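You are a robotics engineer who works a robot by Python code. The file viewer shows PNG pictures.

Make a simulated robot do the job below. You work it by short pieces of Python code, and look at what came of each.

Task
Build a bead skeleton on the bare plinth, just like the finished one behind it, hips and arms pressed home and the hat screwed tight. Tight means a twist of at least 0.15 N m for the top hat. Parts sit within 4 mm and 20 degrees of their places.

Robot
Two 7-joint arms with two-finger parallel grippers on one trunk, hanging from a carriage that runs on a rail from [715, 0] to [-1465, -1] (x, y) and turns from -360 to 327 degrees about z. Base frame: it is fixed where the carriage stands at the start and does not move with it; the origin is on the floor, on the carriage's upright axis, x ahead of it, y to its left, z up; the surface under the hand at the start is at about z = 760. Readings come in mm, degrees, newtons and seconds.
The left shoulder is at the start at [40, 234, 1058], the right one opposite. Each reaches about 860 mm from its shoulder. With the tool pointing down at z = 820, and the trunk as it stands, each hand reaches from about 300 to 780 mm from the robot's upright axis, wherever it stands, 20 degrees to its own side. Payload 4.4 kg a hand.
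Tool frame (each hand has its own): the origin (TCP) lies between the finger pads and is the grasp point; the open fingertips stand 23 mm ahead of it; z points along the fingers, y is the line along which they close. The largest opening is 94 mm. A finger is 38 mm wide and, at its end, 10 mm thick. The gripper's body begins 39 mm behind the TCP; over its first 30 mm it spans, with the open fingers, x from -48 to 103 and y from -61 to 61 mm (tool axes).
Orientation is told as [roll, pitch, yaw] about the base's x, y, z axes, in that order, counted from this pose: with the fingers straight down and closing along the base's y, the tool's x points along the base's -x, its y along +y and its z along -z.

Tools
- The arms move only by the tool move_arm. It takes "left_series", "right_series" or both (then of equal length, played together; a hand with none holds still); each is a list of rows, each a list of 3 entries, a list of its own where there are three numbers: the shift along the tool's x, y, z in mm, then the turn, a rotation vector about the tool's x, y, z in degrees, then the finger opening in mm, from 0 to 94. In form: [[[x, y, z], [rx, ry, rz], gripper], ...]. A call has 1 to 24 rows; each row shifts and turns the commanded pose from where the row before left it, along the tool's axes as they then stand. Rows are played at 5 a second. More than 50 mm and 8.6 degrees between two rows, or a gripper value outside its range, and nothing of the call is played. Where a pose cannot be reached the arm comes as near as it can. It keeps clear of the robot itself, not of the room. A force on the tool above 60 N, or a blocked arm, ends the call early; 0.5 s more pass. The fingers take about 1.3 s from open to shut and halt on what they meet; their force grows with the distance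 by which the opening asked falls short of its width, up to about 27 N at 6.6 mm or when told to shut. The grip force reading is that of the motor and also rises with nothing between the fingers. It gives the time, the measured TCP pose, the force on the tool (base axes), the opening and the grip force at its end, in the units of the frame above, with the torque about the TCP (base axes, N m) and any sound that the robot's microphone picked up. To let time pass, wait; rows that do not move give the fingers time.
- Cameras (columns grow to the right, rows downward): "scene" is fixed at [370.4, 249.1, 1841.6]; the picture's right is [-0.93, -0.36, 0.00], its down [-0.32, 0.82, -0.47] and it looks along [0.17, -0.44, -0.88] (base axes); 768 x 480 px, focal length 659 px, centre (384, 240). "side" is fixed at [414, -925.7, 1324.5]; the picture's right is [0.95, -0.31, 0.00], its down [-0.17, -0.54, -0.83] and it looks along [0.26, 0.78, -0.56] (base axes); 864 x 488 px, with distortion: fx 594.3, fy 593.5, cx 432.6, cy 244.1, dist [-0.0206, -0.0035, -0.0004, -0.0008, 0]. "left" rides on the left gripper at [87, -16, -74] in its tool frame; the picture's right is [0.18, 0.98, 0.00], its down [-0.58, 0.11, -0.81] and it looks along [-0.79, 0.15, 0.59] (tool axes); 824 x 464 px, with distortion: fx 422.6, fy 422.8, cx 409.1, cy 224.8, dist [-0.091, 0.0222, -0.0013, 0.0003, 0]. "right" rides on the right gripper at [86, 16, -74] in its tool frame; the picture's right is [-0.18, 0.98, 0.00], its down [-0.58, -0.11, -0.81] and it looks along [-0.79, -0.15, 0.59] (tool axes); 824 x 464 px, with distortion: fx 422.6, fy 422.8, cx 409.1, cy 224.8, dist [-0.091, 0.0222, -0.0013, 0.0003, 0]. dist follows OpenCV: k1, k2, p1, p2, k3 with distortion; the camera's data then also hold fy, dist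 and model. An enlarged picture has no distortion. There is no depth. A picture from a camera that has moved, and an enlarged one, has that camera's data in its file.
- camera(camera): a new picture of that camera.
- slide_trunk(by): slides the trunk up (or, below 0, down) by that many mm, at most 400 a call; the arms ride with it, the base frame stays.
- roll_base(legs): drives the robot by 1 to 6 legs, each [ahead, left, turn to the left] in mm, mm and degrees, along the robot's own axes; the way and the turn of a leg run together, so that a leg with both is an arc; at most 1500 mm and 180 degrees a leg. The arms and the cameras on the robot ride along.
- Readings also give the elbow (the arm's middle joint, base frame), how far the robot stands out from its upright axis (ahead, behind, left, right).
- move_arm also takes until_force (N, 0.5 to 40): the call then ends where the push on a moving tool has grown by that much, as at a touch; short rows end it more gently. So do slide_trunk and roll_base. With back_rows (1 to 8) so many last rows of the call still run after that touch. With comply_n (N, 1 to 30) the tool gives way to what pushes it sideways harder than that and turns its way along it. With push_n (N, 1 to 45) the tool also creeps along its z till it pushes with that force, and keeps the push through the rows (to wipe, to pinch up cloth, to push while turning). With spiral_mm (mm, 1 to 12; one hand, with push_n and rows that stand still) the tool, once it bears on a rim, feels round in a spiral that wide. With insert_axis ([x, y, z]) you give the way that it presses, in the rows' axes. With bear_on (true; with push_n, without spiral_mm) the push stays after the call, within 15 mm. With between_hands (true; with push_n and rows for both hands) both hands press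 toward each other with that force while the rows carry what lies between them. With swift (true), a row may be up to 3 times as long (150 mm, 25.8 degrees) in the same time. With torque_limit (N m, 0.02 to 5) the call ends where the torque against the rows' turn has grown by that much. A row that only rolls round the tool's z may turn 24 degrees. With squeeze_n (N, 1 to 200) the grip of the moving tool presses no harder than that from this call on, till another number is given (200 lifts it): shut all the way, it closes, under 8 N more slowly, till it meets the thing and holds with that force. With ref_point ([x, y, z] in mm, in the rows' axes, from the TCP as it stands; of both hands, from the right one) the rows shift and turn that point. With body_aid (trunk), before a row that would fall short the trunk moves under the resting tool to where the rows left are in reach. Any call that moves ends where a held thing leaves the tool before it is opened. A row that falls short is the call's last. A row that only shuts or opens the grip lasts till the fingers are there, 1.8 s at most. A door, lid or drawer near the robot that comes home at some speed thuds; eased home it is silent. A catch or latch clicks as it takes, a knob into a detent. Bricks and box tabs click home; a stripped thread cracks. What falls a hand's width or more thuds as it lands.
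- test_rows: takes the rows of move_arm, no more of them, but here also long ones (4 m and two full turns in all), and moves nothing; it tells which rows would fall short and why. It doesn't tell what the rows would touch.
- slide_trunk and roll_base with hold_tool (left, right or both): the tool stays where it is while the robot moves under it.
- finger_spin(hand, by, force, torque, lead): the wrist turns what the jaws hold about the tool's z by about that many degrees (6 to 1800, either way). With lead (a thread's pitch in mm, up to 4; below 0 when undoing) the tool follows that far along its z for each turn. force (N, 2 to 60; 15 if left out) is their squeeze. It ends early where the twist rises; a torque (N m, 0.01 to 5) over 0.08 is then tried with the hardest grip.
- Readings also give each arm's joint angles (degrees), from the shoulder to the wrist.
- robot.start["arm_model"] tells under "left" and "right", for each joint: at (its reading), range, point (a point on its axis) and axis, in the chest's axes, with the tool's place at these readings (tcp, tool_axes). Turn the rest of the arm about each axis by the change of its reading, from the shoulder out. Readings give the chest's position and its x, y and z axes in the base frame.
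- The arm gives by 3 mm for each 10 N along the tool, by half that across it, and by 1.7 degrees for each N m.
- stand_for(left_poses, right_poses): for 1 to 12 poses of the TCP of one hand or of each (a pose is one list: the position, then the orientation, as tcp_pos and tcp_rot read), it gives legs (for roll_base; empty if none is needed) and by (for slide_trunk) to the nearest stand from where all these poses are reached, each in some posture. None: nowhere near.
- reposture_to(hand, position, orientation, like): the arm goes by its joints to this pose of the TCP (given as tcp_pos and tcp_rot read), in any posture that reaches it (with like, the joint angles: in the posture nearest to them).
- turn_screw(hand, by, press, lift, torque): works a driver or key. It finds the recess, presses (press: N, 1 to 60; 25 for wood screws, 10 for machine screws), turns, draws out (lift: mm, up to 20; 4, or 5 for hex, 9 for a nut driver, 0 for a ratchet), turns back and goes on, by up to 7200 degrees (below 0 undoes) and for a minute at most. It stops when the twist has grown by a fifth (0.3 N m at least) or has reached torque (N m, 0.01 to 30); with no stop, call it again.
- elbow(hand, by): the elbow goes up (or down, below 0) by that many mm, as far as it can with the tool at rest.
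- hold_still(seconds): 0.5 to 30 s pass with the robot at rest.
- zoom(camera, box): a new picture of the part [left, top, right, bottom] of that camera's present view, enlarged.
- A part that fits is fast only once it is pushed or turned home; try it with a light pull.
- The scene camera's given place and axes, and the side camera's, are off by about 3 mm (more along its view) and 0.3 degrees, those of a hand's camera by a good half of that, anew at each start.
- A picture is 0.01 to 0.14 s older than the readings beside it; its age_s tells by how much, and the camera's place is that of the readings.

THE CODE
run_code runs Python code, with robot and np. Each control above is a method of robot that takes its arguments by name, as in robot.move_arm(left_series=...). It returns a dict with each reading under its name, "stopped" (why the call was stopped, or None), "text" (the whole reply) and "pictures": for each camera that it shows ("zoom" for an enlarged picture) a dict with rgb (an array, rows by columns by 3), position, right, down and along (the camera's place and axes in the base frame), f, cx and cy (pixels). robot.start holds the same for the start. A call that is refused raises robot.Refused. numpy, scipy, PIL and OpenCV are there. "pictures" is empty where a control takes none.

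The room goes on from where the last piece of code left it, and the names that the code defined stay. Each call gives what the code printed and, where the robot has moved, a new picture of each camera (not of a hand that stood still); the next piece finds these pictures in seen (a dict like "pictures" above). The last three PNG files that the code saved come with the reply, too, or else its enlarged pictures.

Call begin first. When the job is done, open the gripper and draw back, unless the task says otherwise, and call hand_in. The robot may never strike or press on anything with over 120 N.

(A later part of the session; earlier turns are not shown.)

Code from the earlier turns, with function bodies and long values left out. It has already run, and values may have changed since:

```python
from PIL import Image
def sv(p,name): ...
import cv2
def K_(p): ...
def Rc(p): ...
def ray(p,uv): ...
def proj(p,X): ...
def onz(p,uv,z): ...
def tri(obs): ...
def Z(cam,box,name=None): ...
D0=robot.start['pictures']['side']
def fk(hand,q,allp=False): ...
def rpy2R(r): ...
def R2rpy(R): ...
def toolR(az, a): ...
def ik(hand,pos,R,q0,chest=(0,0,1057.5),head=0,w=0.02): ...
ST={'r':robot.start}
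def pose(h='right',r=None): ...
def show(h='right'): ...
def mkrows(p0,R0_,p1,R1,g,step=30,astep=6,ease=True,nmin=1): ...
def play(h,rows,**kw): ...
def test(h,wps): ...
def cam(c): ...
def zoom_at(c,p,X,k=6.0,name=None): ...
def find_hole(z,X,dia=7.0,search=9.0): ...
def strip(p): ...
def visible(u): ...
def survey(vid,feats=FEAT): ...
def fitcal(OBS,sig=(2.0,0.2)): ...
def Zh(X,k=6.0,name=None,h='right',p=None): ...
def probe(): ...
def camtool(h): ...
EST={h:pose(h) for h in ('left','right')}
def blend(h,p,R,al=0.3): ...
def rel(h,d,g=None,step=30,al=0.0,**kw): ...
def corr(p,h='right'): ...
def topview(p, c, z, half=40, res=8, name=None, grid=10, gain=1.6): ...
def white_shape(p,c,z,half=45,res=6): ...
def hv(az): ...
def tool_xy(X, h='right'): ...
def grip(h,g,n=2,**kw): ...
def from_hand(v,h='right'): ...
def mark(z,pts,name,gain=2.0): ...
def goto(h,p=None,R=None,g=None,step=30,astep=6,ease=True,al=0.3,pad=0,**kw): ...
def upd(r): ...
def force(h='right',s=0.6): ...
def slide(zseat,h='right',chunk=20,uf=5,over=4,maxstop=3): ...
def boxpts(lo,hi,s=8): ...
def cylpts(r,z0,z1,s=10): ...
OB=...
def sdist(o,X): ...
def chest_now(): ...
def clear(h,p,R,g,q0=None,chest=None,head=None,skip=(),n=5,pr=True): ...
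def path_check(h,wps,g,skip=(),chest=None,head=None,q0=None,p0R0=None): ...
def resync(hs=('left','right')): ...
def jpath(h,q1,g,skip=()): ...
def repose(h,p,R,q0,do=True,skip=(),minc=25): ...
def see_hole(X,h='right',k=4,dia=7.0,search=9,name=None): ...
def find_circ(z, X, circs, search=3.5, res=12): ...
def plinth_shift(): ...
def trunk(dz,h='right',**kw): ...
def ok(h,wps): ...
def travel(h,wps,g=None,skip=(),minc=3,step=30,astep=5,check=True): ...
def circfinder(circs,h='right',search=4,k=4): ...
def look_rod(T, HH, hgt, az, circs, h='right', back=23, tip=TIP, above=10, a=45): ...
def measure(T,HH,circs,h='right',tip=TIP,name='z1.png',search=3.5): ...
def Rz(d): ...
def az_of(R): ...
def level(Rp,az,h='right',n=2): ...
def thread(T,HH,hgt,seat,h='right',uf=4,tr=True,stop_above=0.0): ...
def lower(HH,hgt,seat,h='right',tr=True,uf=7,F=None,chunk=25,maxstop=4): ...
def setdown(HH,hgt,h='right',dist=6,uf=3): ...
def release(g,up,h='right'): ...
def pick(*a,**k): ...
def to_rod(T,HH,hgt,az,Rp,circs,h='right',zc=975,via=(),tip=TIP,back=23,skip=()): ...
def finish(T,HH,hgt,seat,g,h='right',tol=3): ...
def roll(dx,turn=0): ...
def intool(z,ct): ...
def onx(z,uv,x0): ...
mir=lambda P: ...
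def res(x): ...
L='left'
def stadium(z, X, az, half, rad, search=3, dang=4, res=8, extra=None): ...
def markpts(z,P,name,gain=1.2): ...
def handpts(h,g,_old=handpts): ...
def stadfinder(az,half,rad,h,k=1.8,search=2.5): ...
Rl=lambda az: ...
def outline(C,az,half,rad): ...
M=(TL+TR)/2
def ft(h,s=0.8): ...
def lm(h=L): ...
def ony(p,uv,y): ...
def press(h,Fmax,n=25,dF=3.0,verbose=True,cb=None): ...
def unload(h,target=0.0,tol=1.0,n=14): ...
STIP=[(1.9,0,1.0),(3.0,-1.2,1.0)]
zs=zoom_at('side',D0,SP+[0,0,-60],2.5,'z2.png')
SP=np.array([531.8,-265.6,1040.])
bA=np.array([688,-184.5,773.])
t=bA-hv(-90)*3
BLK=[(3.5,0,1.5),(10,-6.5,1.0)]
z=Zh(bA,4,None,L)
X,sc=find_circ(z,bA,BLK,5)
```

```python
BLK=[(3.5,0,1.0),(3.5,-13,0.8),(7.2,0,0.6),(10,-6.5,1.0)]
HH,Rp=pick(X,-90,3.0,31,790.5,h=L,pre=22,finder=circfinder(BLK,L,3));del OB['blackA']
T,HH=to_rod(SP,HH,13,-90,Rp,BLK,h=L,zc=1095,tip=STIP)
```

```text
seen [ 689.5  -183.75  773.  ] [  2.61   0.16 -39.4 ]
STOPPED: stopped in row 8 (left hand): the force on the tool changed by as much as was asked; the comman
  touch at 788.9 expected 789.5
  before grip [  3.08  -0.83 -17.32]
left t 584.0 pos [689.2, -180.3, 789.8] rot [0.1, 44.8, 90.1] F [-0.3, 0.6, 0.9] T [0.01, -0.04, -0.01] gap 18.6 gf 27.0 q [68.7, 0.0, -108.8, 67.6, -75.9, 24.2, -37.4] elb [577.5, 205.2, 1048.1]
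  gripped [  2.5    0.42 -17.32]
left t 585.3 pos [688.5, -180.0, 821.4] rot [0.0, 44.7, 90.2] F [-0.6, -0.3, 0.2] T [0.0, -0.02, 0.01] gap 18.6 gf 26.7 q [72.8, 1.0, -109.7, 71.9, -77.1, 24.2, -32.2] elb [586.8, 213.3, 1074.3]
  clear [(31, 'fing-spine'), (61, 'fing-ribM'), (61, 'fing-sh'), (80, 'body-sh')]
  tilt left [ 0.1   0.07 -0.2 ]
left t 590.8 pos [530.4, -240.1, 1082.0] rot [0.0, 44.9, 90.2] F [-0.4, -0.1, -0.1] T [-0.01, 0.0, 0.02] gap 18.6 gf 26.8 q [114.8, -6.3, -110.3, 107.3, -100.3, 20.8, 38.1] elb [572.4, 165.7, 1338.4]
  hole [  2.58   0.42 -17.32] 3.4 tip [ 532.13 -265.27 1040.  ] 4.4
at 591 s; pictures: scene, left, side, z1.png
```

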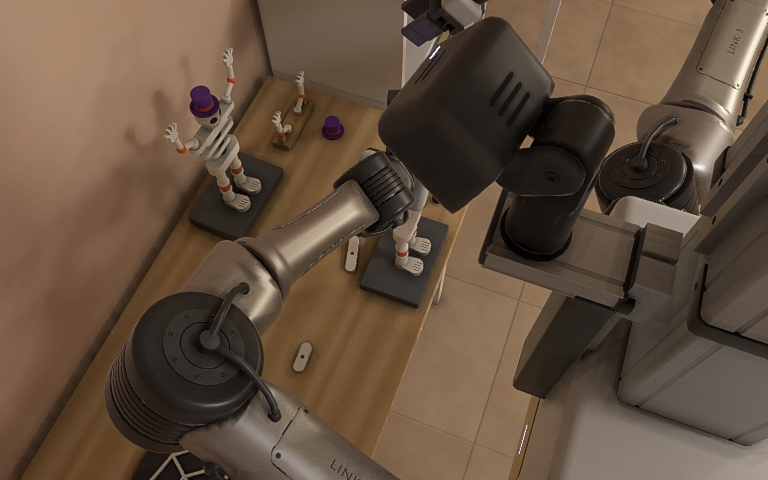

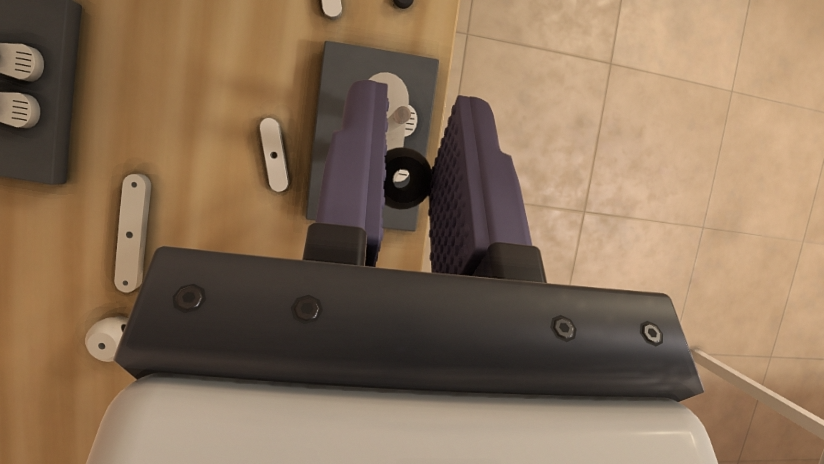

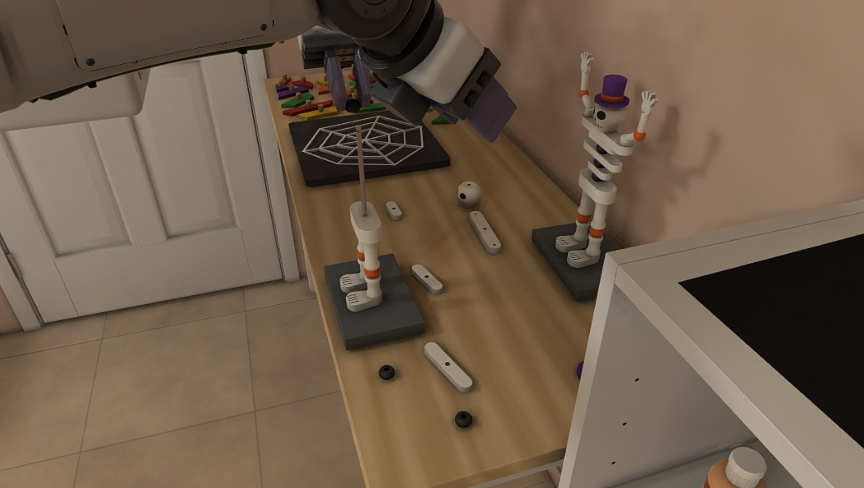

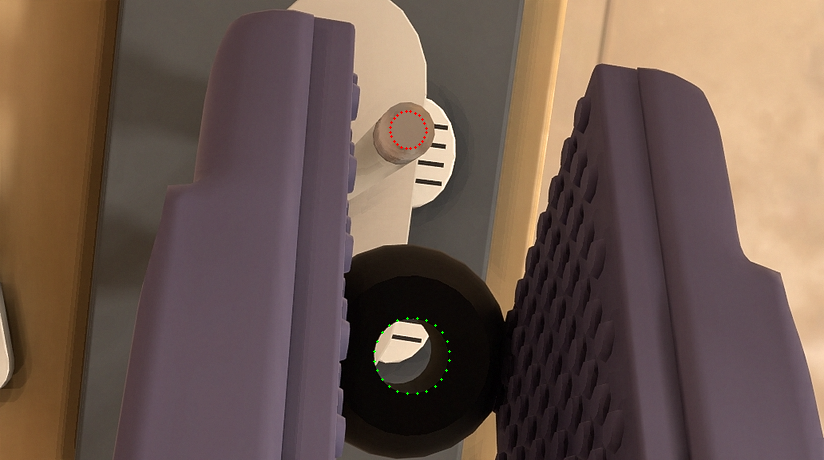

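```python
zb=finish(T,HH,13,914,27,L,tol=3.5)
release(27,1192-ST['r']['chest position'][2],L);rel(L,(0,20,1095-EST[L][0][2]),step=15)
zoom_at('side',D0,SP+[0,0,-90],4,'z2.png')
rS=np.array([627,-28.,771]);t=rS-hv(-82)*3
travel(L,[((600,-100,1050),toolR(-85,45)),((t[0],t[1],950),toolR(-82,45)),((t[0],t[1],865),toolR(-82,45))],g=60);show(L)
z=Zh(rS,2.5,None,L);print(white_shape(z,rS,771));topview(z,rS,771,40,9,'z1.png',gain=1.1)
```

```text
STOPPED: stopped in row 4 (left hand): the force on the tool changed by as much as was asked; the comman
  bottom 1040.9 [-0.11  0.06  0.25]
Traceback (most recent call last):
  File "code79", line 2, in <module>
    zb=finish(T,HH,13,914,27,L,tol=3.5)
  File "code49", line 4, in finish
    thread(T,HH,hgt,seat,h)
    ~~~~~~^^^^^^^^^^^^^^^^^
  File "code45", line 19, in thread
    if st and zb()>T[2]-3.5: raise RuntimeError('hit the tip')
                             ^^^^^^^^^^^^^^^^^^^^^^^^^^^^^^^^^
RuntimeError: hit the tip
at 595 s; pictures: scene, left, side
```

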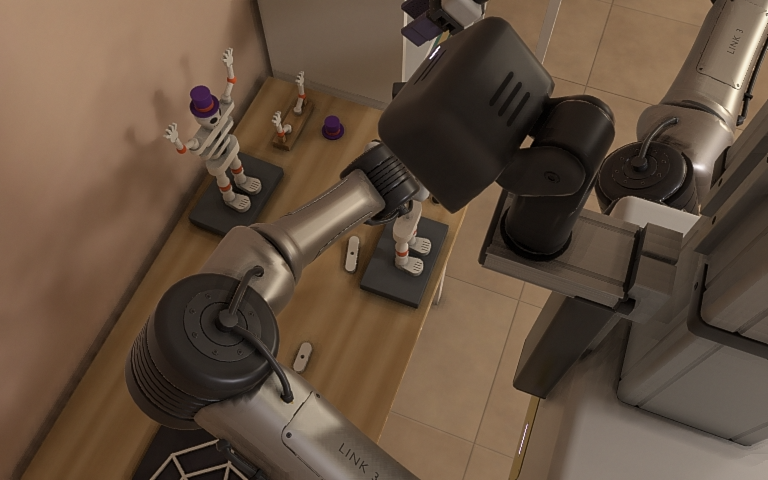

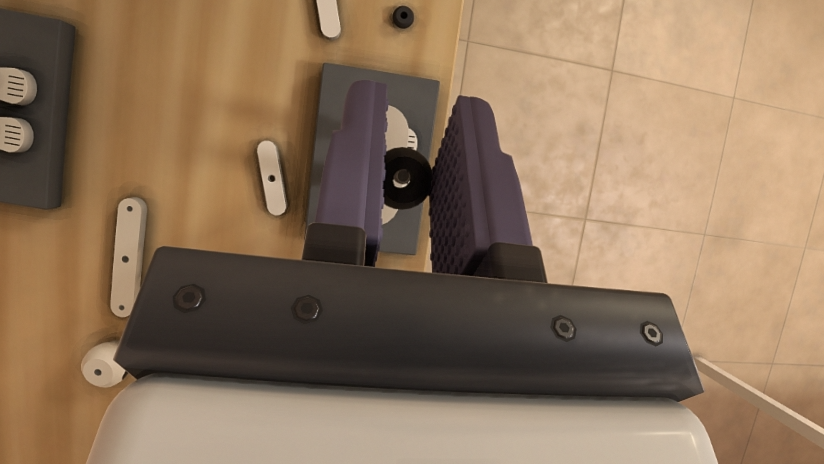

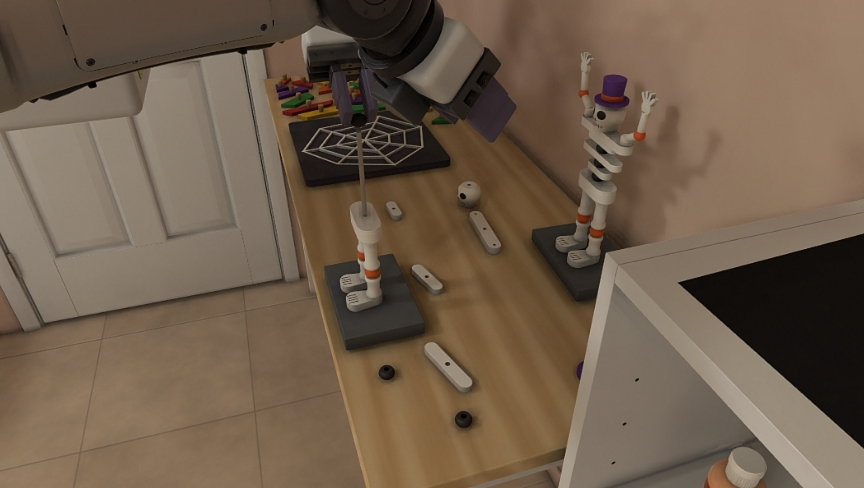

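```python
def through(HH,hgt,T,h,name='z1.png',gain=1.8):
    H=from_hand(HH,h);B=H-[0,0,hgt];z=Zh(B,6,None,h);Tz=np.array([B[0],B[1],T[2]])
    X,sc=find_circ(z,Tz,[(1.9,0,1.0),(3.0,-1.2,0.6)],2.5)
    o=np.clip(z['rgb']*float(gain),0,255).astype(np.uint8);c=proj(z,B)[0]
    big=cv2.resize(o[int(c[1])-110:int(c[1])+110,int(c[0])-140:int(c[0])+140],None,fx=3,fy=3,interpolation=cv2.INTER_CUBIC)
    for Y,dia,col in [(H,7,(0,255,0)),(B,7,(0,255,255)),(X,3.8,(255,0,0))]:
        a=np.linspace(0,2*np.pi,32,endpoint=False)
        for u in proj(z,np.array(Y)+np.c_[np.cos(a),np.sin(a),0*a]*dia/2): cv2.circle(big,(int((u[0]-int(c[0])+140.5)*3),int((u[1]-int(c[1])+110.5)*3)),2,col,-1)
    Image.fromarray(big).save(name);print('  tip off by',X-Tz,round(sc,1));return X-Tz
d=through(HH,13,SP,L);show(L)
zoom_at('side',D0,SP,6,'z2.png')
```

```text
tip off by [-0.83  0.5   0.  ] 5.3
left t 595.2 pos [533.0, -262.1, 1071.4] rot [-0.1, 44.9, 90.2] F [0.3, -0.1, 0.2] T [0.01, 0.03, 0.0] gap 18.3 gf 27.3 q [113.5, -9.8, -110.8, 103.2, -99.5, 20.3, 37.2] elb [572.5, 143.2, 1327.2]
at 595 s; pictures: z1.png, z2.png
```

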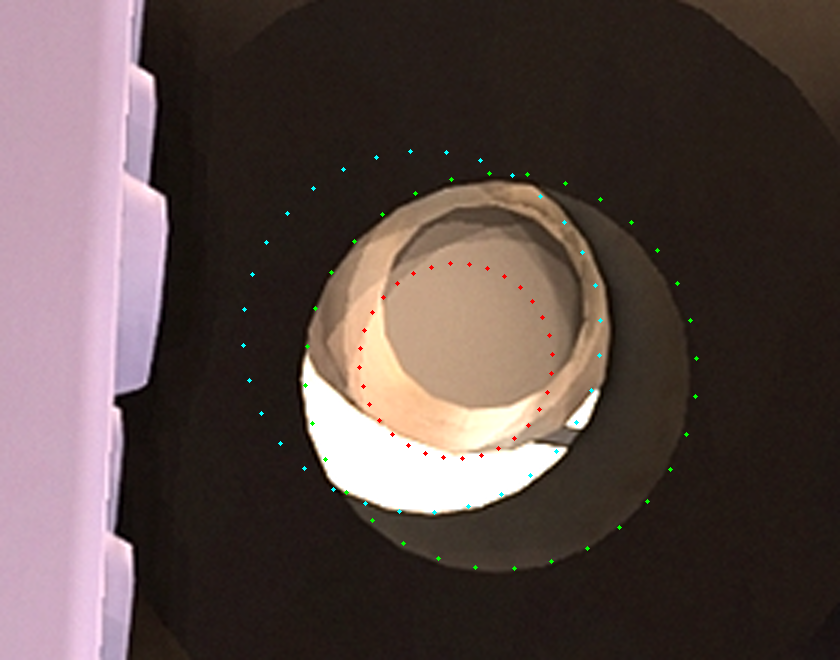

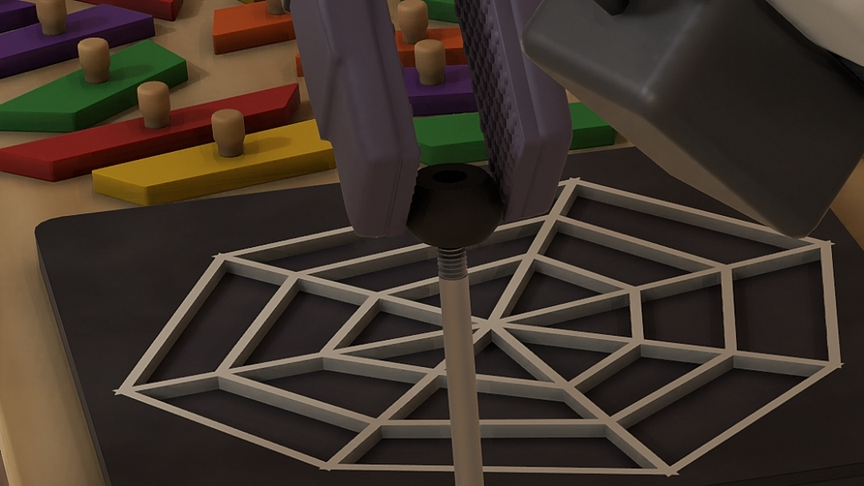

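```python
def bigoff(p_tip,p_hole,HH,hgt,h):
    B=from_hand(HH,h)-[0,0,hgt];z=Zh(B,6,None,h);c=proj(z,B)[0]
    f=lambda p: onz(z,(p[0]/3-140.5+int(c[0]),p[1]/3-110.5+int(c[1])),B[2])
    return f(p_tip)-f(p_hole)
d=bigoff((484,307),(430,334),HH,13,L);print(d)
rel(L,(d[0],d[1],1.5),pad=2)
d=through(HH,13,SP,L)
def insert(T,HH,hgt,seat,h,uf=4):
    zb=lambda: EST[h][0][2]+HH[2]-hgt
    r=trunk(T[2]-9-zb(),h,until_force=uf);st=r['stopped'];F=force(h);print('  bottom',round(zb(),1),F)
    if st and zb()>T[2]-3.5: through(HH,hgt,T,h,'z2.png');raise RuntimeError('hit the tip')
    lower(HH,hgt,seat,h,F=F)
    st,z=setdown(HH,hgt,h)
    if not st or abs(z-seat)>3.6: raise RuntimeError('seat not as expected')
    return z
zb=insert(SP,HH,13,914,L)
```

```text
[-0.98 -0.65  0.  ]
  tip off by [-1.58  1.25  0.  ] 4.0
  bottom 1031.0 [ 1.21 -1.54  1.01]
  bottom 1006.0 [ 531.4 -262.1 1036.2] [-0.21 -0.2  -0.25]
  bottom 981.0 [ 530.6 -262.6 1011.1] [ 0.11 -0.27  0.25]
  bottom 956.0 [ 530.4 -261.9  986.7] [-0.18  0.21  0.2 ]
  bottom 931.0 [ 531.1 -261.8  961.5] [ 0.04 -0.03 -0.09]
  bottom 915.5 [ 531.4 -262.8  944.8] [-0.27  0.06 -0.04]
STOPPED: stopped in row 4 (left hand): the force on the tool changed by as much as was asked; the comman
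  set down, bottom at 913.1 True
at 613 s; pictures: scene, right, left, side, z1.png
```

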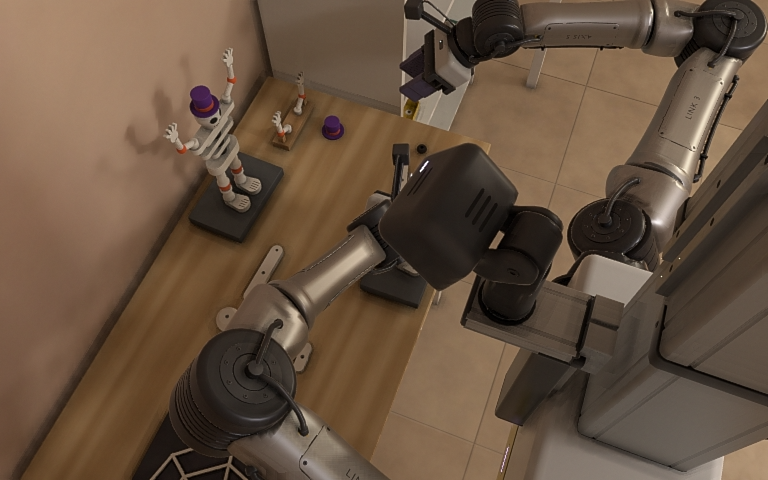

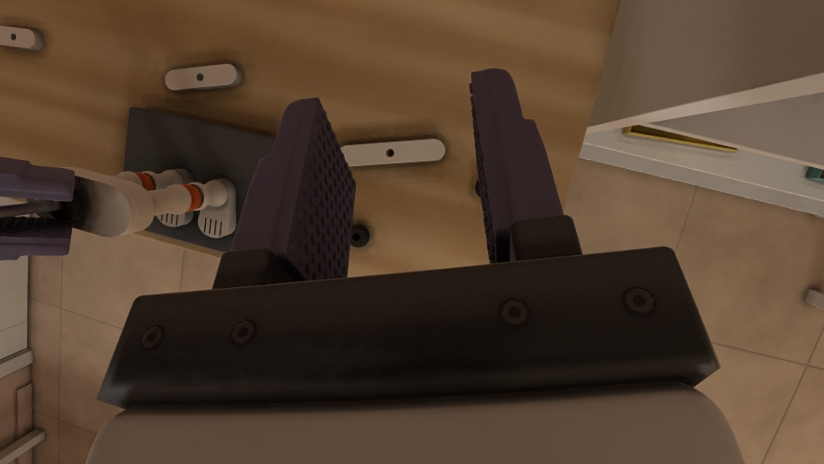

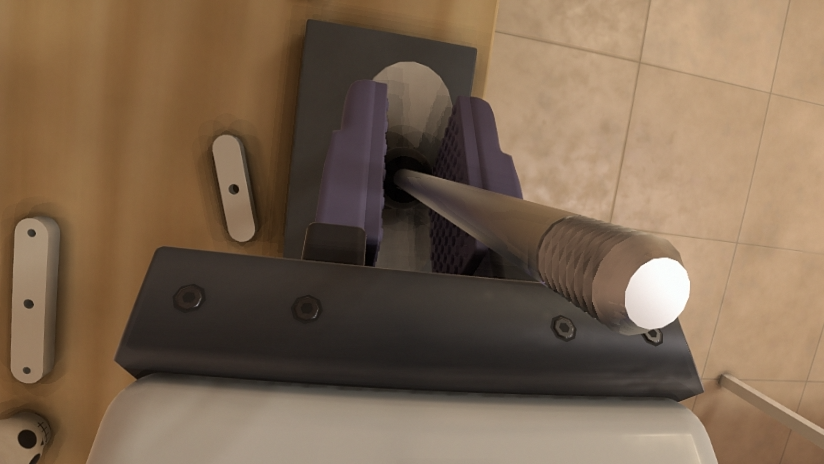

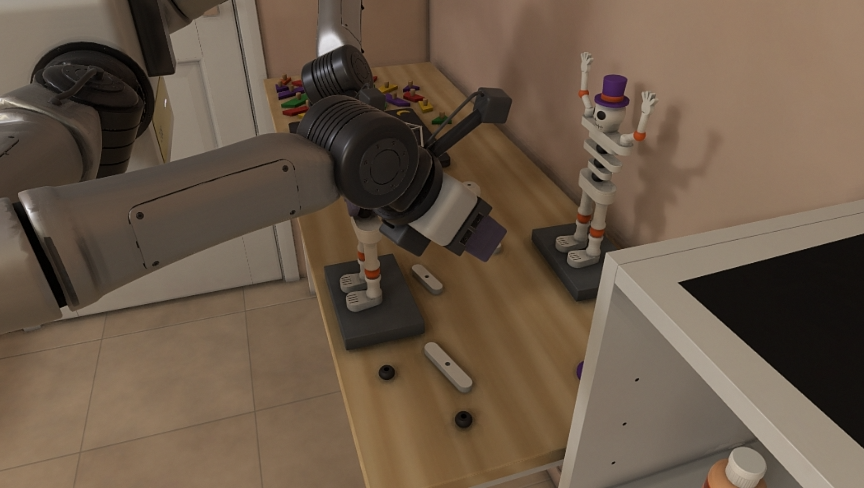

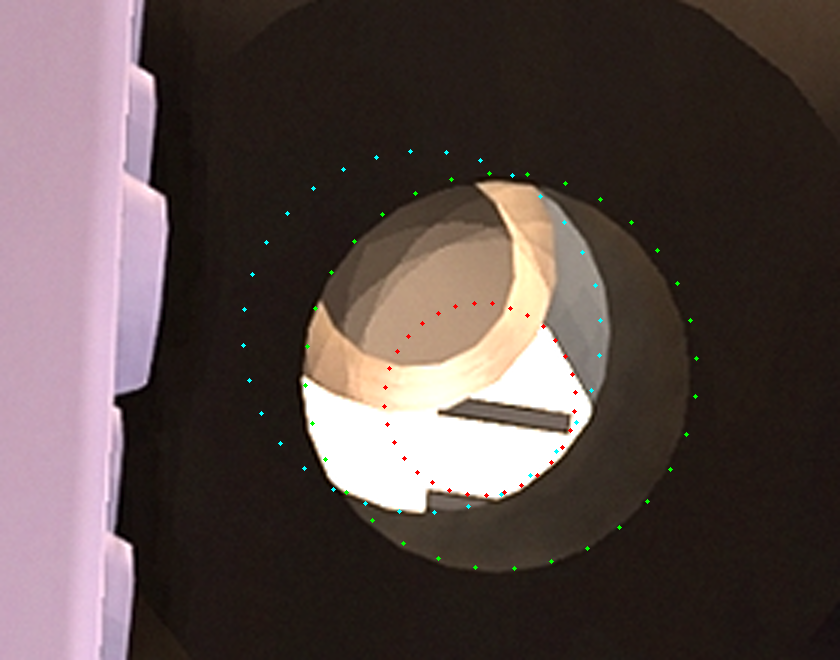

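```python
release(27,1192-ST['r']['chest position'][2],L);rel(L,(0,20,1095-EST[L][0][2]),step=15)
zoom_at('side',D0,SP+[0,0,-90],4,'z2.png')
rS=np.array([627,-28.,771]);t=rS-hv(-82)*3
travel(L,[((600,-100,1050),toolR(-85,45)),((t[0],t[1],950),toolR(-82,45)),((t[0],t[1],865),toolR(-82,45))],g=60);show(L)
z=Zh(rS,2.5,None,L);print(white_shape(z,rS,771));topview(z,rS,771,40,9,'z1.png',gain=1.1)
```

```text
left t 619.4 pos [528.9, -260.9, 1064.5] rot [0.0, 45.0, 90.1] F [0.7, -0.3, 0.9] T [0.02, -0.01, 0.01] gap 26.7 gf 0.0 q [113.0, -9.9, -110.9, 103.7, -101.8, 20.5, 39.2] elb [573.8, 144.1, 1324.9]
  clear [(42, 'fing-spine'), (66, 'fing-ribS'), (88, 'fing-skull'), (100, 'body-spine')]
left t 625.1 pos [626.8, -23.9, 863.8] rot [0.1, 44.7, 98.0] F [0.3, -0.4, 0.2] T [0.01, 0.01, -0.01] gap 59.4 gf 0.0 q [86.3, 24.2, -122.7, 109.5, -128.3, 16.0, 27.3] elb [585.8, 361.7, 1153.2]
(array([628.84, -27.93]), np.float64(93.35180736214726), (np.float64(-25.698466105948345), np.float64(25.712709988425253)), (np.float64(-9.075370074525635), np.float64(8.856620421510957)))
at 625 s; pictures: scene, right, left, side, z2.png, z1.png
```

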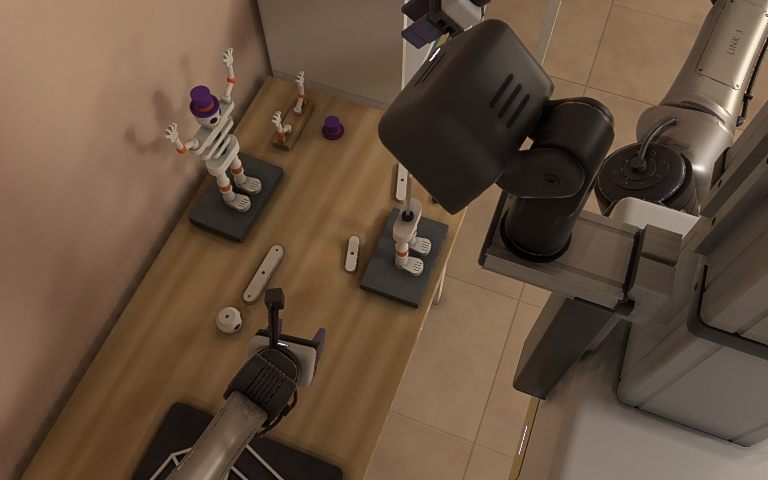

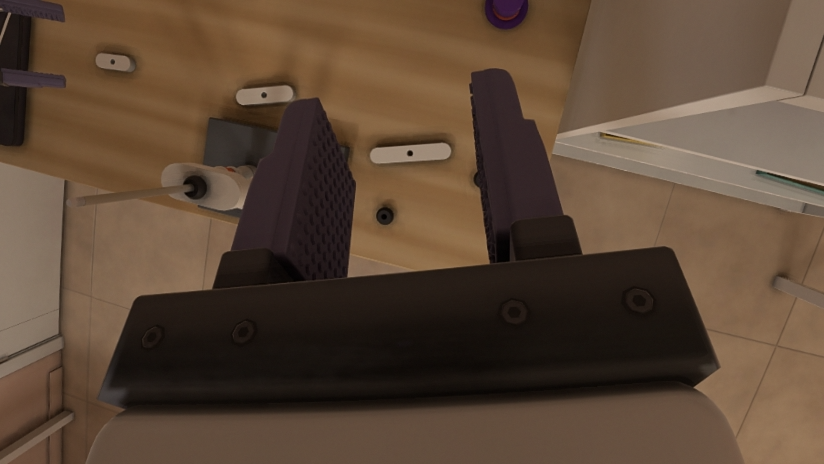

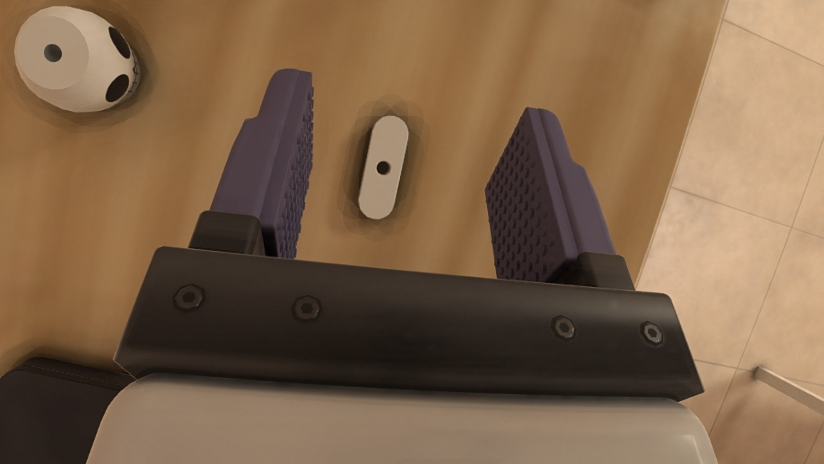

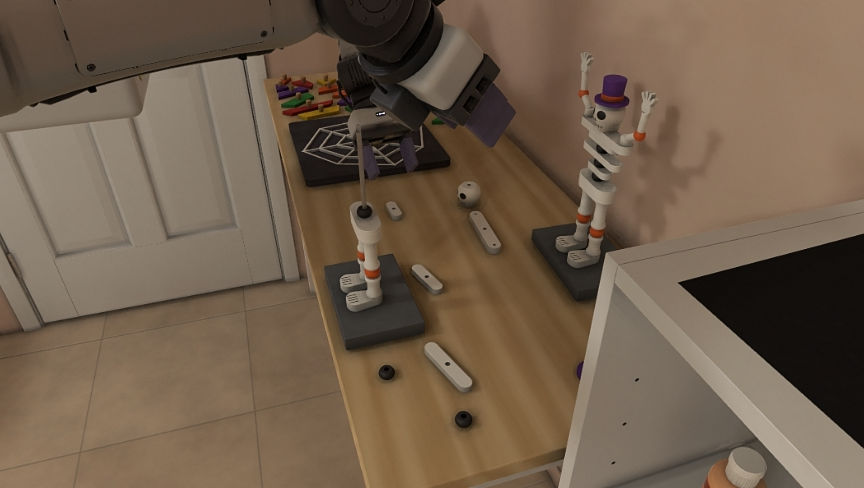

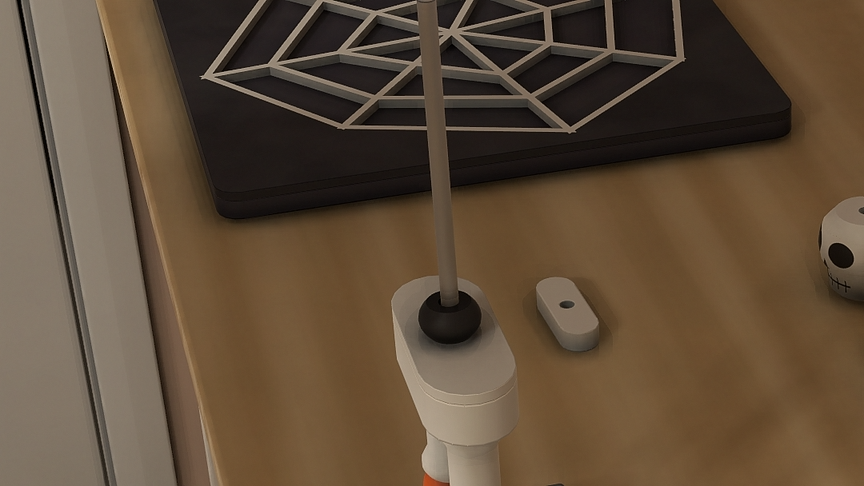

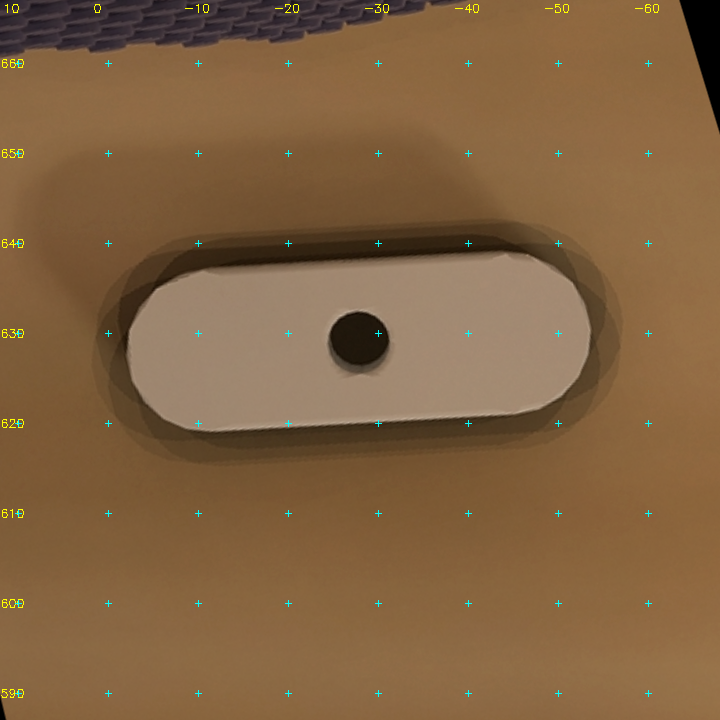

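```python
RIB=[(3.5,0,1.0)]
def tip_through(HH,hgt,T,h,name='z1.png',gain=1.6):
    H=from_hand(HH,h);B=H-[0,0,hgt];z=Zh(B,6,None,h);Tz=np.array([B[0],B[1],T[2]])
    m=np.full(z['rgb'].shape[:2],255,np.uint8);a=np.linspace(0,2*np.pi,48,endpoint=False)
    for Y in (H,B):
        mm=np.zeros_like(m);cv2.fillPoly(mm,[np.round(proj(z,Y+np.c_[np.cos(a),np.sin(a),0*a]*3.15)).astype(np.int32)],255);m&=mm
    g=cv2.GaussianBlur(z['rgb'].astype(np.float32).mean(2),(0,0),1.0);g=np.log(g+10)*100
    gx=cv2.Sobel(g,cv2.CV_32F,1,0)/8;gy=cv2.Sobel(g,cv2.CV_32F,0,1)/8;mf=(m>0).astype(np.float32)
    s=z['f']/((Tz-z['position'])@z['along']);c=proj(z,Tz)[0];best=None;S={}
    ring=[(proj(z,Tz+[0,0,dz]+np.c_[np.cos(a),np.sin(a),0*a]*r),w) for r,dz,w in ((1.9,0,1.0),(2.95,-1.2,0.7))]
    rng_=np.arange(-int(2.8*s),int(2.8*s)+1);jj,ii=np.meshgrid(rng_,rng_);Sx=np.zeros(jj.shape,np.float32)
    for P,w in ring:
        cc=P.mean(0)
        for u in P:
            n=(u-cc)/np.linalg.norm(u-cc);px=(u[0]+jj).astype(np.float32);py=(u[1]+ii).astype(np.float32)
            A=cv2.remap(gx,px,py,1);Bq=cv2.remap(gy,px,py,1)
            Sx+=w*np.clip(np.abs(A*n[0]+Bq*n[1])-1.5*np.abs(-A*n[1]+Bq*n[0]),0,None)**0.5*cv2.remap(mf,px,py,1)
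    i,j=np.unravel_index(Sx.argmax(),Sx.shape);X=onz(z,c+[jj[i,j],ii[i,j]],T[2])
    o=np.clip(z['rgb']*float(gain),0,255).astype(np.uint8);c=proj(z,B)[0]
    big=cv2.resize(o[int(c[1])-110:int(c[1])+110,int(c[0])-140:int(c[0])+140],None,fx=3,fy=3,interpolation=cv2.INTER_CUBIC)
    for Y,dia,col in [(H,7,(0,255,0)),(B,7,(0,255,255)),(X,3.8,(255,0,0))]:
        for u in proj(z,np.array(Y)+np.c_[np.cos(a),np.sin(a),0*a]*dia/2): cv2.circle(big,(int((u[0]-int(c[0])+140.5)*3),int((u[1]-int(c[1])+110.5)*3)),2,col,-1)
    if name: Image.fromarray(big).save(name)
    print('  tip off by',X-Tz,round(float(Sx.max()),1));return X-Tz
def over_spine(HH,hgt,az,Rp,h,circs=RIB,via=(),zc=1095):
    R=Rz(az-az_of(Rp))@Rp;p=SP-hv(az)*HH[0]-hv(az+90)*HH[1];p[2]=SP[2]+10+hgt-HH[2];P=EST[h][0];zc=max(zc,p[2]+12)
    travel(h,[((P[0],P[1],zc),EST[h][1])]+list(via)+[((p[0],p[1],zc),R)],astep=4)
    goto(h,p,R,step=6,pad=1);level(Rp,az,h)
    H=from_hand(HH,h);z=Zh(H,5,None,h);H2,s1=find_circ(z,H,circs,2.0);HH=tool_xy(H2,h);print('  hole in hand',HH,round(s1,1))
    r=trunk(-6.5,h,until_force=3);show(h)
    if r['stopped']: raise RuntimeError('touch above tip')
    return HH,tip_through(HH,hgt,SP,h)
X=np.array([628.8,-27.9,770])
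HH,Rp=pick(X,-86.7,3.5,29,790.5,h=L,pre=20,finder=circfinder(RIB,L,3));del OB['ribS']
HH,d=over_spine(HH,10,-90,Rp,L)
```

```text
seen [628.88 -26.15 770.  ] [  1.79   0.35 -40.48]
STOPPED: stopped in row 8 (left hand): the force on the tool changed by as much as was asked; the comman
  touch at 790.0 expected 789.5
  before grip [  4.37   0.6  -20.65]
left t 634.5 pos [627.1, -22.1, 791.2] rot [0.0, 45.3, 93.8] F [-0.4, 0.3, 0.6] T [0.02, 0.02, 0.02] gap 16.3 gf 27.7 q [81.9, 19.3, -129.6, 99.6, -131.6, 5.7, 25.4] elb [590.8, 335.5, 1119.5]
  gripped [  4.22   0.34 -20.65]
left t 635.8 pos [626.2, -23.1, 822.2] rot [0.0, 45.3, 93.8] F [-0.1, -0.6, 0.5] T [-0.03, -0.03, 0.02] gap 16.3 gf 27.5 q [85.8, 20.1, -129.3, 103.5, -129.3, 7.2, 25.6] elb [590.4, 340.7, 1142.1]
  clear [(24, 'fing-spine'), (78, 'body-spine'), (88, 'body-table'), (95, 'body-web')]
  tilt left [0.   0.14 0.16]
  hole in hand [  4.31   0.34 -20.65] 5.1
left t 643.2 pos [531.0, -262.6, 1072.7] rot [-0.2, 45.2, 89.7] F [-0.2, 0.1, -0.6] T [0.0, -0.03, 0.01] gap 16.3 gf 27.0 q [131.9, -17.6, -123.0, 103.5, -106.5, -0.4, 59.2] elb [505.8, 96.3, 1402.8]
  tip off by [0.78 1.61 0.  ] 79.7
at 643 s; pictures: scene, right, left, side, z1.png
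```

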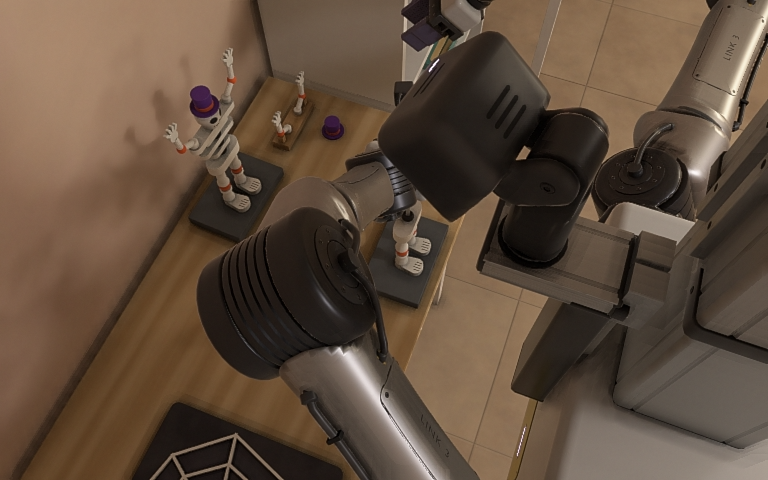

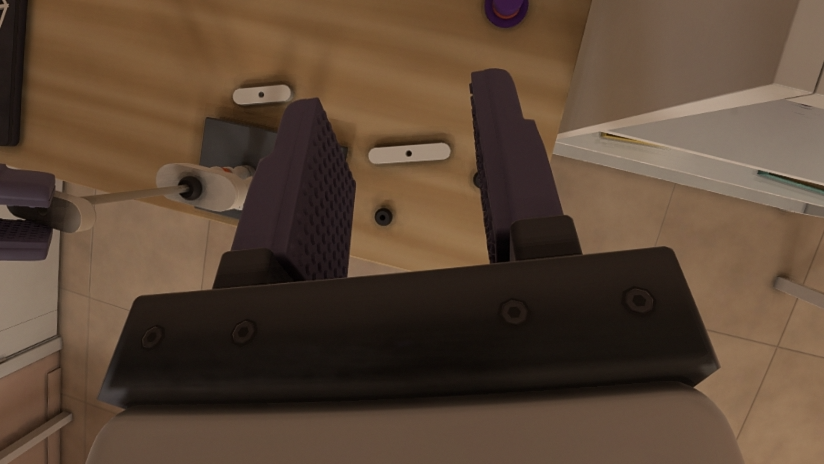

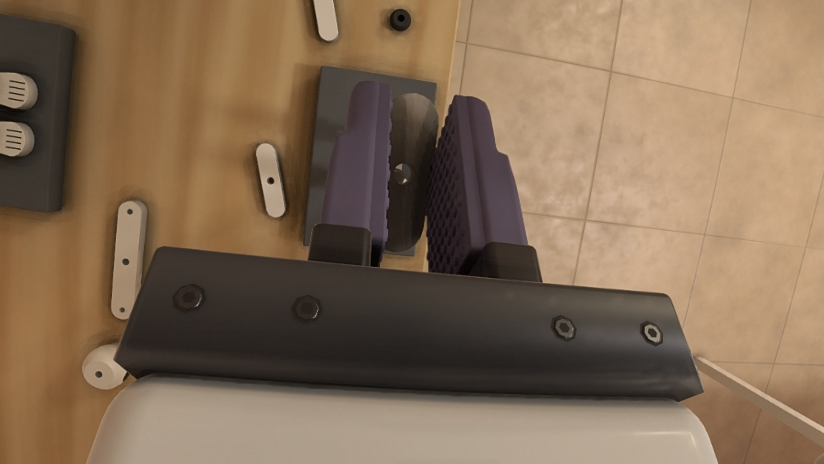

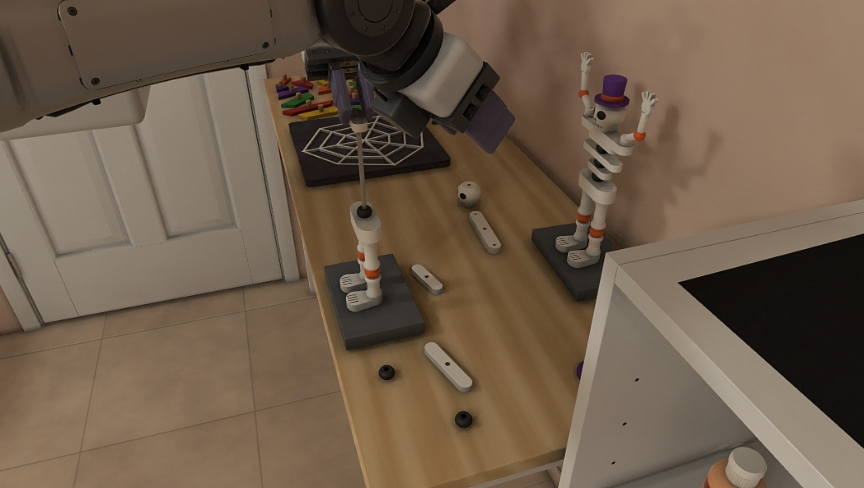

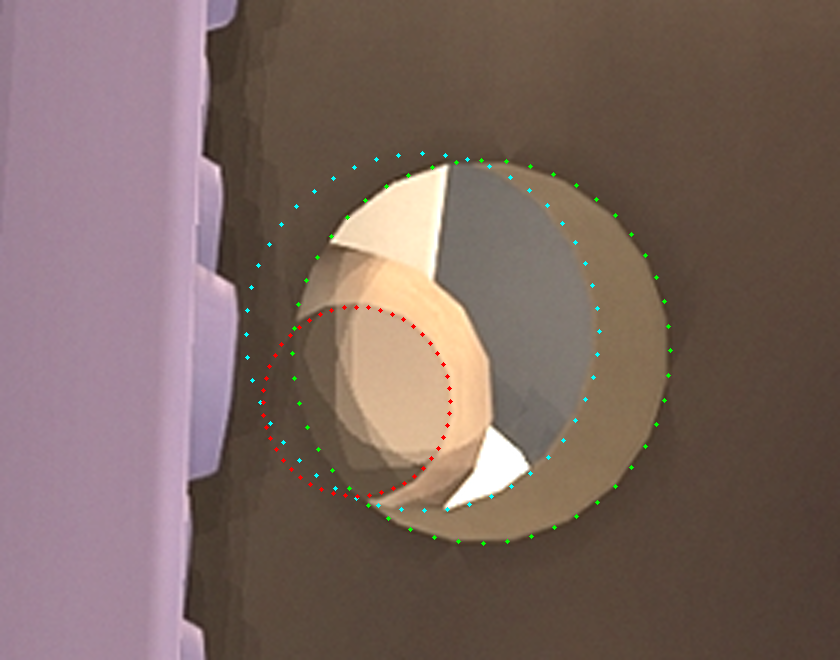

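```python
trunk(15,L);r=upd(robot.elbow(hand=L,by=-220));show(L);level(Rp,-90,L)
r=trunk(-15,L,until_force=3)
def centre(HH,hgt,h,tol=0.5,n=5):
    for i in range(n):
        d=tip_through(HH,hgt,SP,h)
        if np.hypot(d[0],d[1])<tol: return True
        rel(h,(0.8*d[0],0.8*d[1],0),pad=1)
    return np.hypot(d[0],d[1])<1.0
if centre(HH,10,L):
    zb=insert(SP,HH,10,926.5,L);show(L)
```

```text
left t 644.5 pos [531.6, -262.4, 1088.7] rot [-0.2, 45.2, 89.7] F [-0.3, 0.9, -0.1] T [0.01, 0.0, -0.02] gap 16.3 gf 27.3 q [131.7, -17.6, -123.0, 103.4, -94.9, -0.4, 47.4] elb [506.2, 97.4, 1420.5]
  tilt left [-0.1   0.14  0.16]
  tip off by [1.5  1.22 0.  ] 81.3
  tip off by [0.15 0.75 0.  ] 97.7
  tip off by [-0.79 -0.1   0.  ] 89.6
  tip off by [ 0.29 -0.33  0.  ] 88.7
  bottom 1031.0 [ 0.13 -0.07  0.03]
  bottom 1006.0 [ 531.2 -260.6 1036.3] [ 0.4  -0.07  0.29]
  !! heard: pop
  bottom 981.0 [ 531.  -262.1 1011.1] [-0.08  0.33 -0.11]
  bottom 956.0 [ 531.6 -261.   986.9] [ 0.35 -0.38  0.08]
  bottom 931.0 [ 530.7 -261.4  960.5] [ 0.04 -0.15 -0.04]
  bottom 928.0 [ 530.8 -260.6  958.6] [ 0.43  0.19 -0.33]
STOPPED: stopped in row 6 (left hand): the force on the tool changed by as much as was asked; the comman
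  !! heard: snap
  set down, bottom at 925.4 True
left t 664.5 pos [531.4, -261.3, 956.0] rot [-0.1, 45.3, 89.8] F [0.5, -0.2, 3.3] T [-0.04, 0.05, -0.03] gap 16.3 gf 27.3 q [125.0, -14.0, -118.5, 103.6, -94.8, 7.3, 41.7] elb [535.8, 117.1, 1256.0]
at 664 s; pictures: scene, right, left, side, z1.png
```

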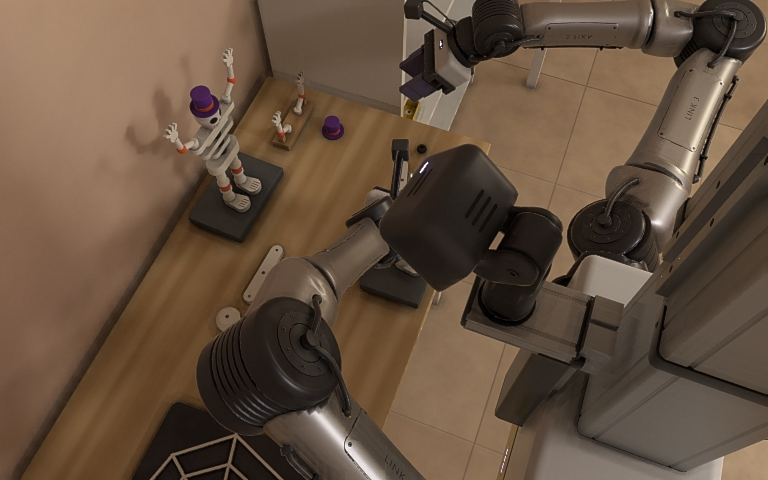

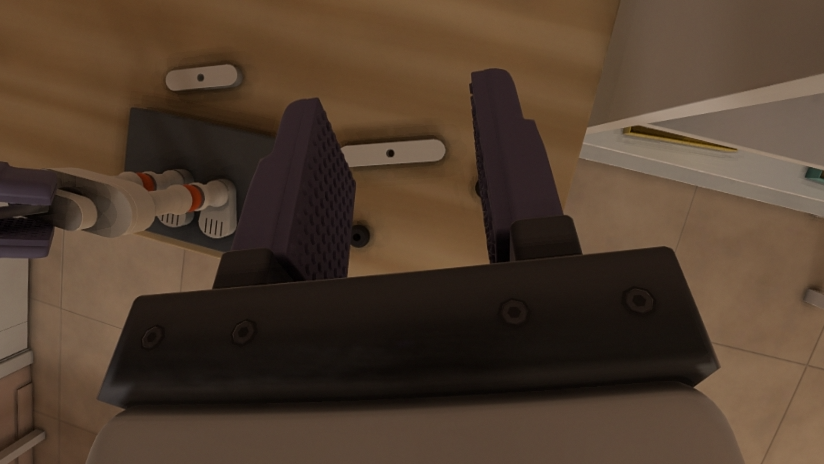

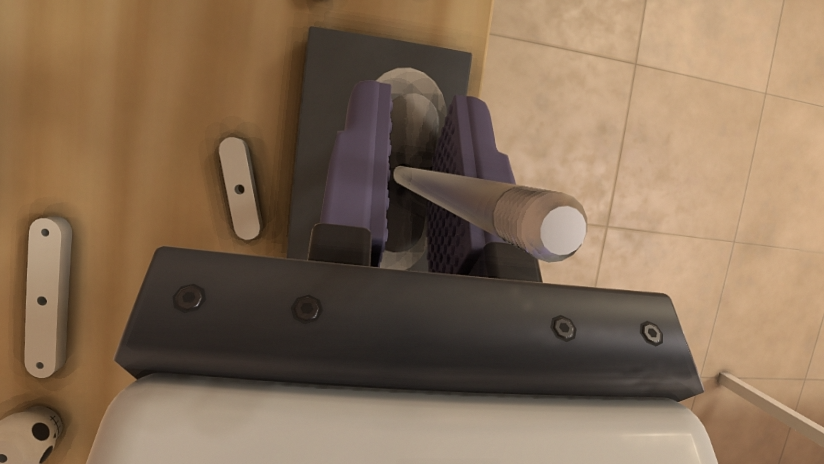

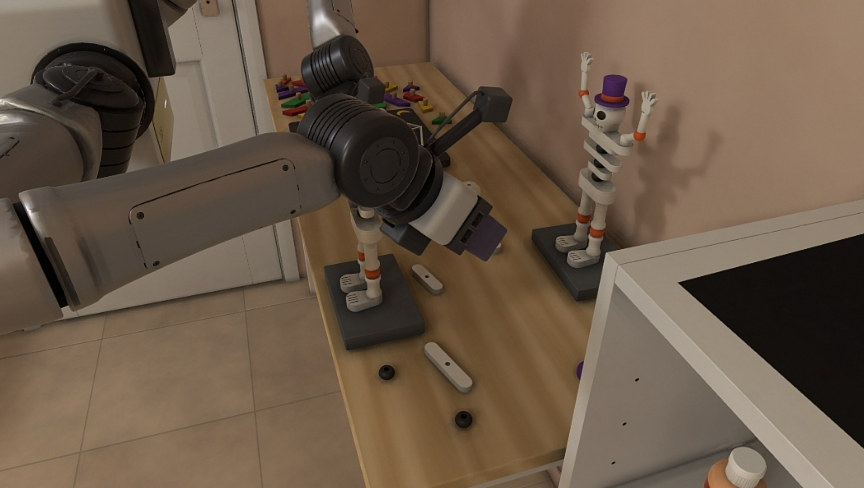

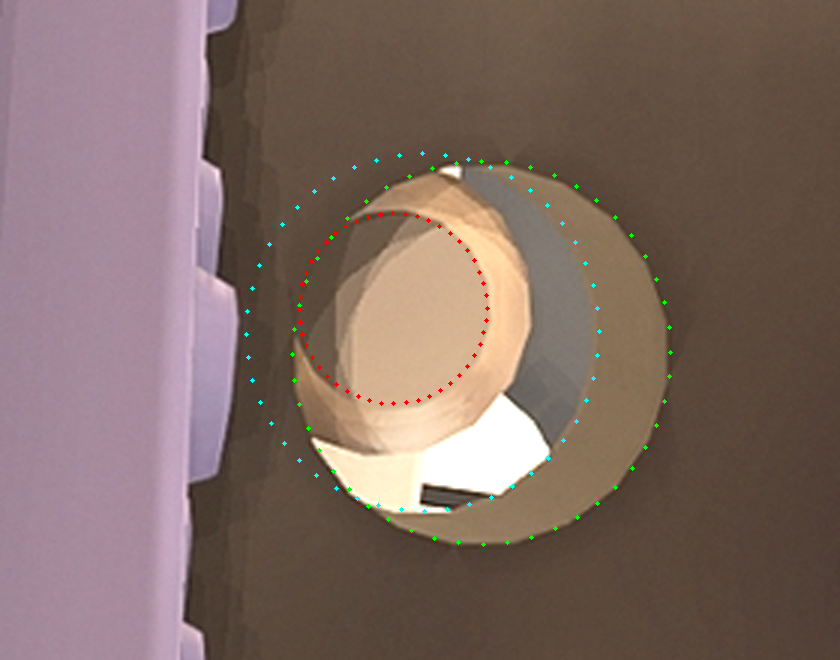

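```python
lg=press(L,8,n=5,dF=2.5);unload(L,1.0)
resync([L]);release(27,1192-ST['r']['chest position'][2],L);rel(L,(0,20,1095-EST[L][0][2]),step=15)
zs=zoom_at('side',D0,SP+[0,0,-120],5,'z2.png')
z=Zh(SP+[0,0,-100],2.5,None,L);topview(z,SP,936,45,8,'z1.png',gain=1.1);show(L);plinth_shift()
```

```text
[ 531.95 -260.23  955.43] [ 531.3 -261.3  956. ] [1.   0.44 2.97] [ 0.04 -0.01 -0.03] 16.3 
   [ 532.05 -260.35  954.89] [ 531.4 -261.3  956. ] [-1.09  0.67  5.47] [-0.05  0.    0.01] 16.3 
   [ 531.94 -260.43  954.37] [ 531.4 -261.3  955.9] [-0.3   0.67  7.23] [-0.01  0.04  0.01] 16.3 
   [ 531.91 -260.45  954.  ] [ 531.3 -261.3  956. ] [0.96 1.14 5.02] [-0.03  0.01  0.01] 16.3 
   [ 532.01 -260.46  953.5 ] [ 531.3 -261.3  955.9] [0.13 0.55 7.22] [ 0.   -0.01  0.01] 16.3 
   [ 531.1 -261.1  956. ] [ 0.64 -0.63  4.3 ]
   [ 531.  -261.1  956. ] [ 0.9  -0.91  5.06]
   [ 531.2 -261.2  955.2] [ 0.16 -0.75  2.52]
   [ 531.3 -261.1  955.2] [ 0.14 -0.7   2.58]
   [ 530.9 -261.3  955.3] [ 1.14  0.07 -0.02]
   [ 530.9 -261.3  955.4] [1.42 0.65 0.05]
left t 684.5 pos [529.8, -259.9, 1079.0] rot [-0.2, 45.1, 89.6] F [-1.0, -0.9, -0.3] T [0.02, -0.03, 0.03] gap 27.2 gf 0.0 q [117.7, -10.6, -112.8, 103.8, -97.5, 16.4, 38.3] elb [559.8, 136.4, 1349.8]
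left t 685.7 pos [530.9, -239.2, 1095.2] rot [-0.3, 45.2, 89.6] F [0.1, 0.1, 0.3] T [-0.03, 0.0, -0.03] gap 27.2 gf 0.1 q [119.5, -7.0, -112.0, 107.2, -95.2, 16.8, 36.3] elb [560.6, 161.8, 1364.4]
plinth shift [([0.0, 0.0], 1.0), ([0.0, 0.0], 0.99), ([15.8, 13.6], 0.54), ([0.2, 0.1], 0.99)]
at 686 s; pictures: scene, right, left, side, z2.png, z1.png
```

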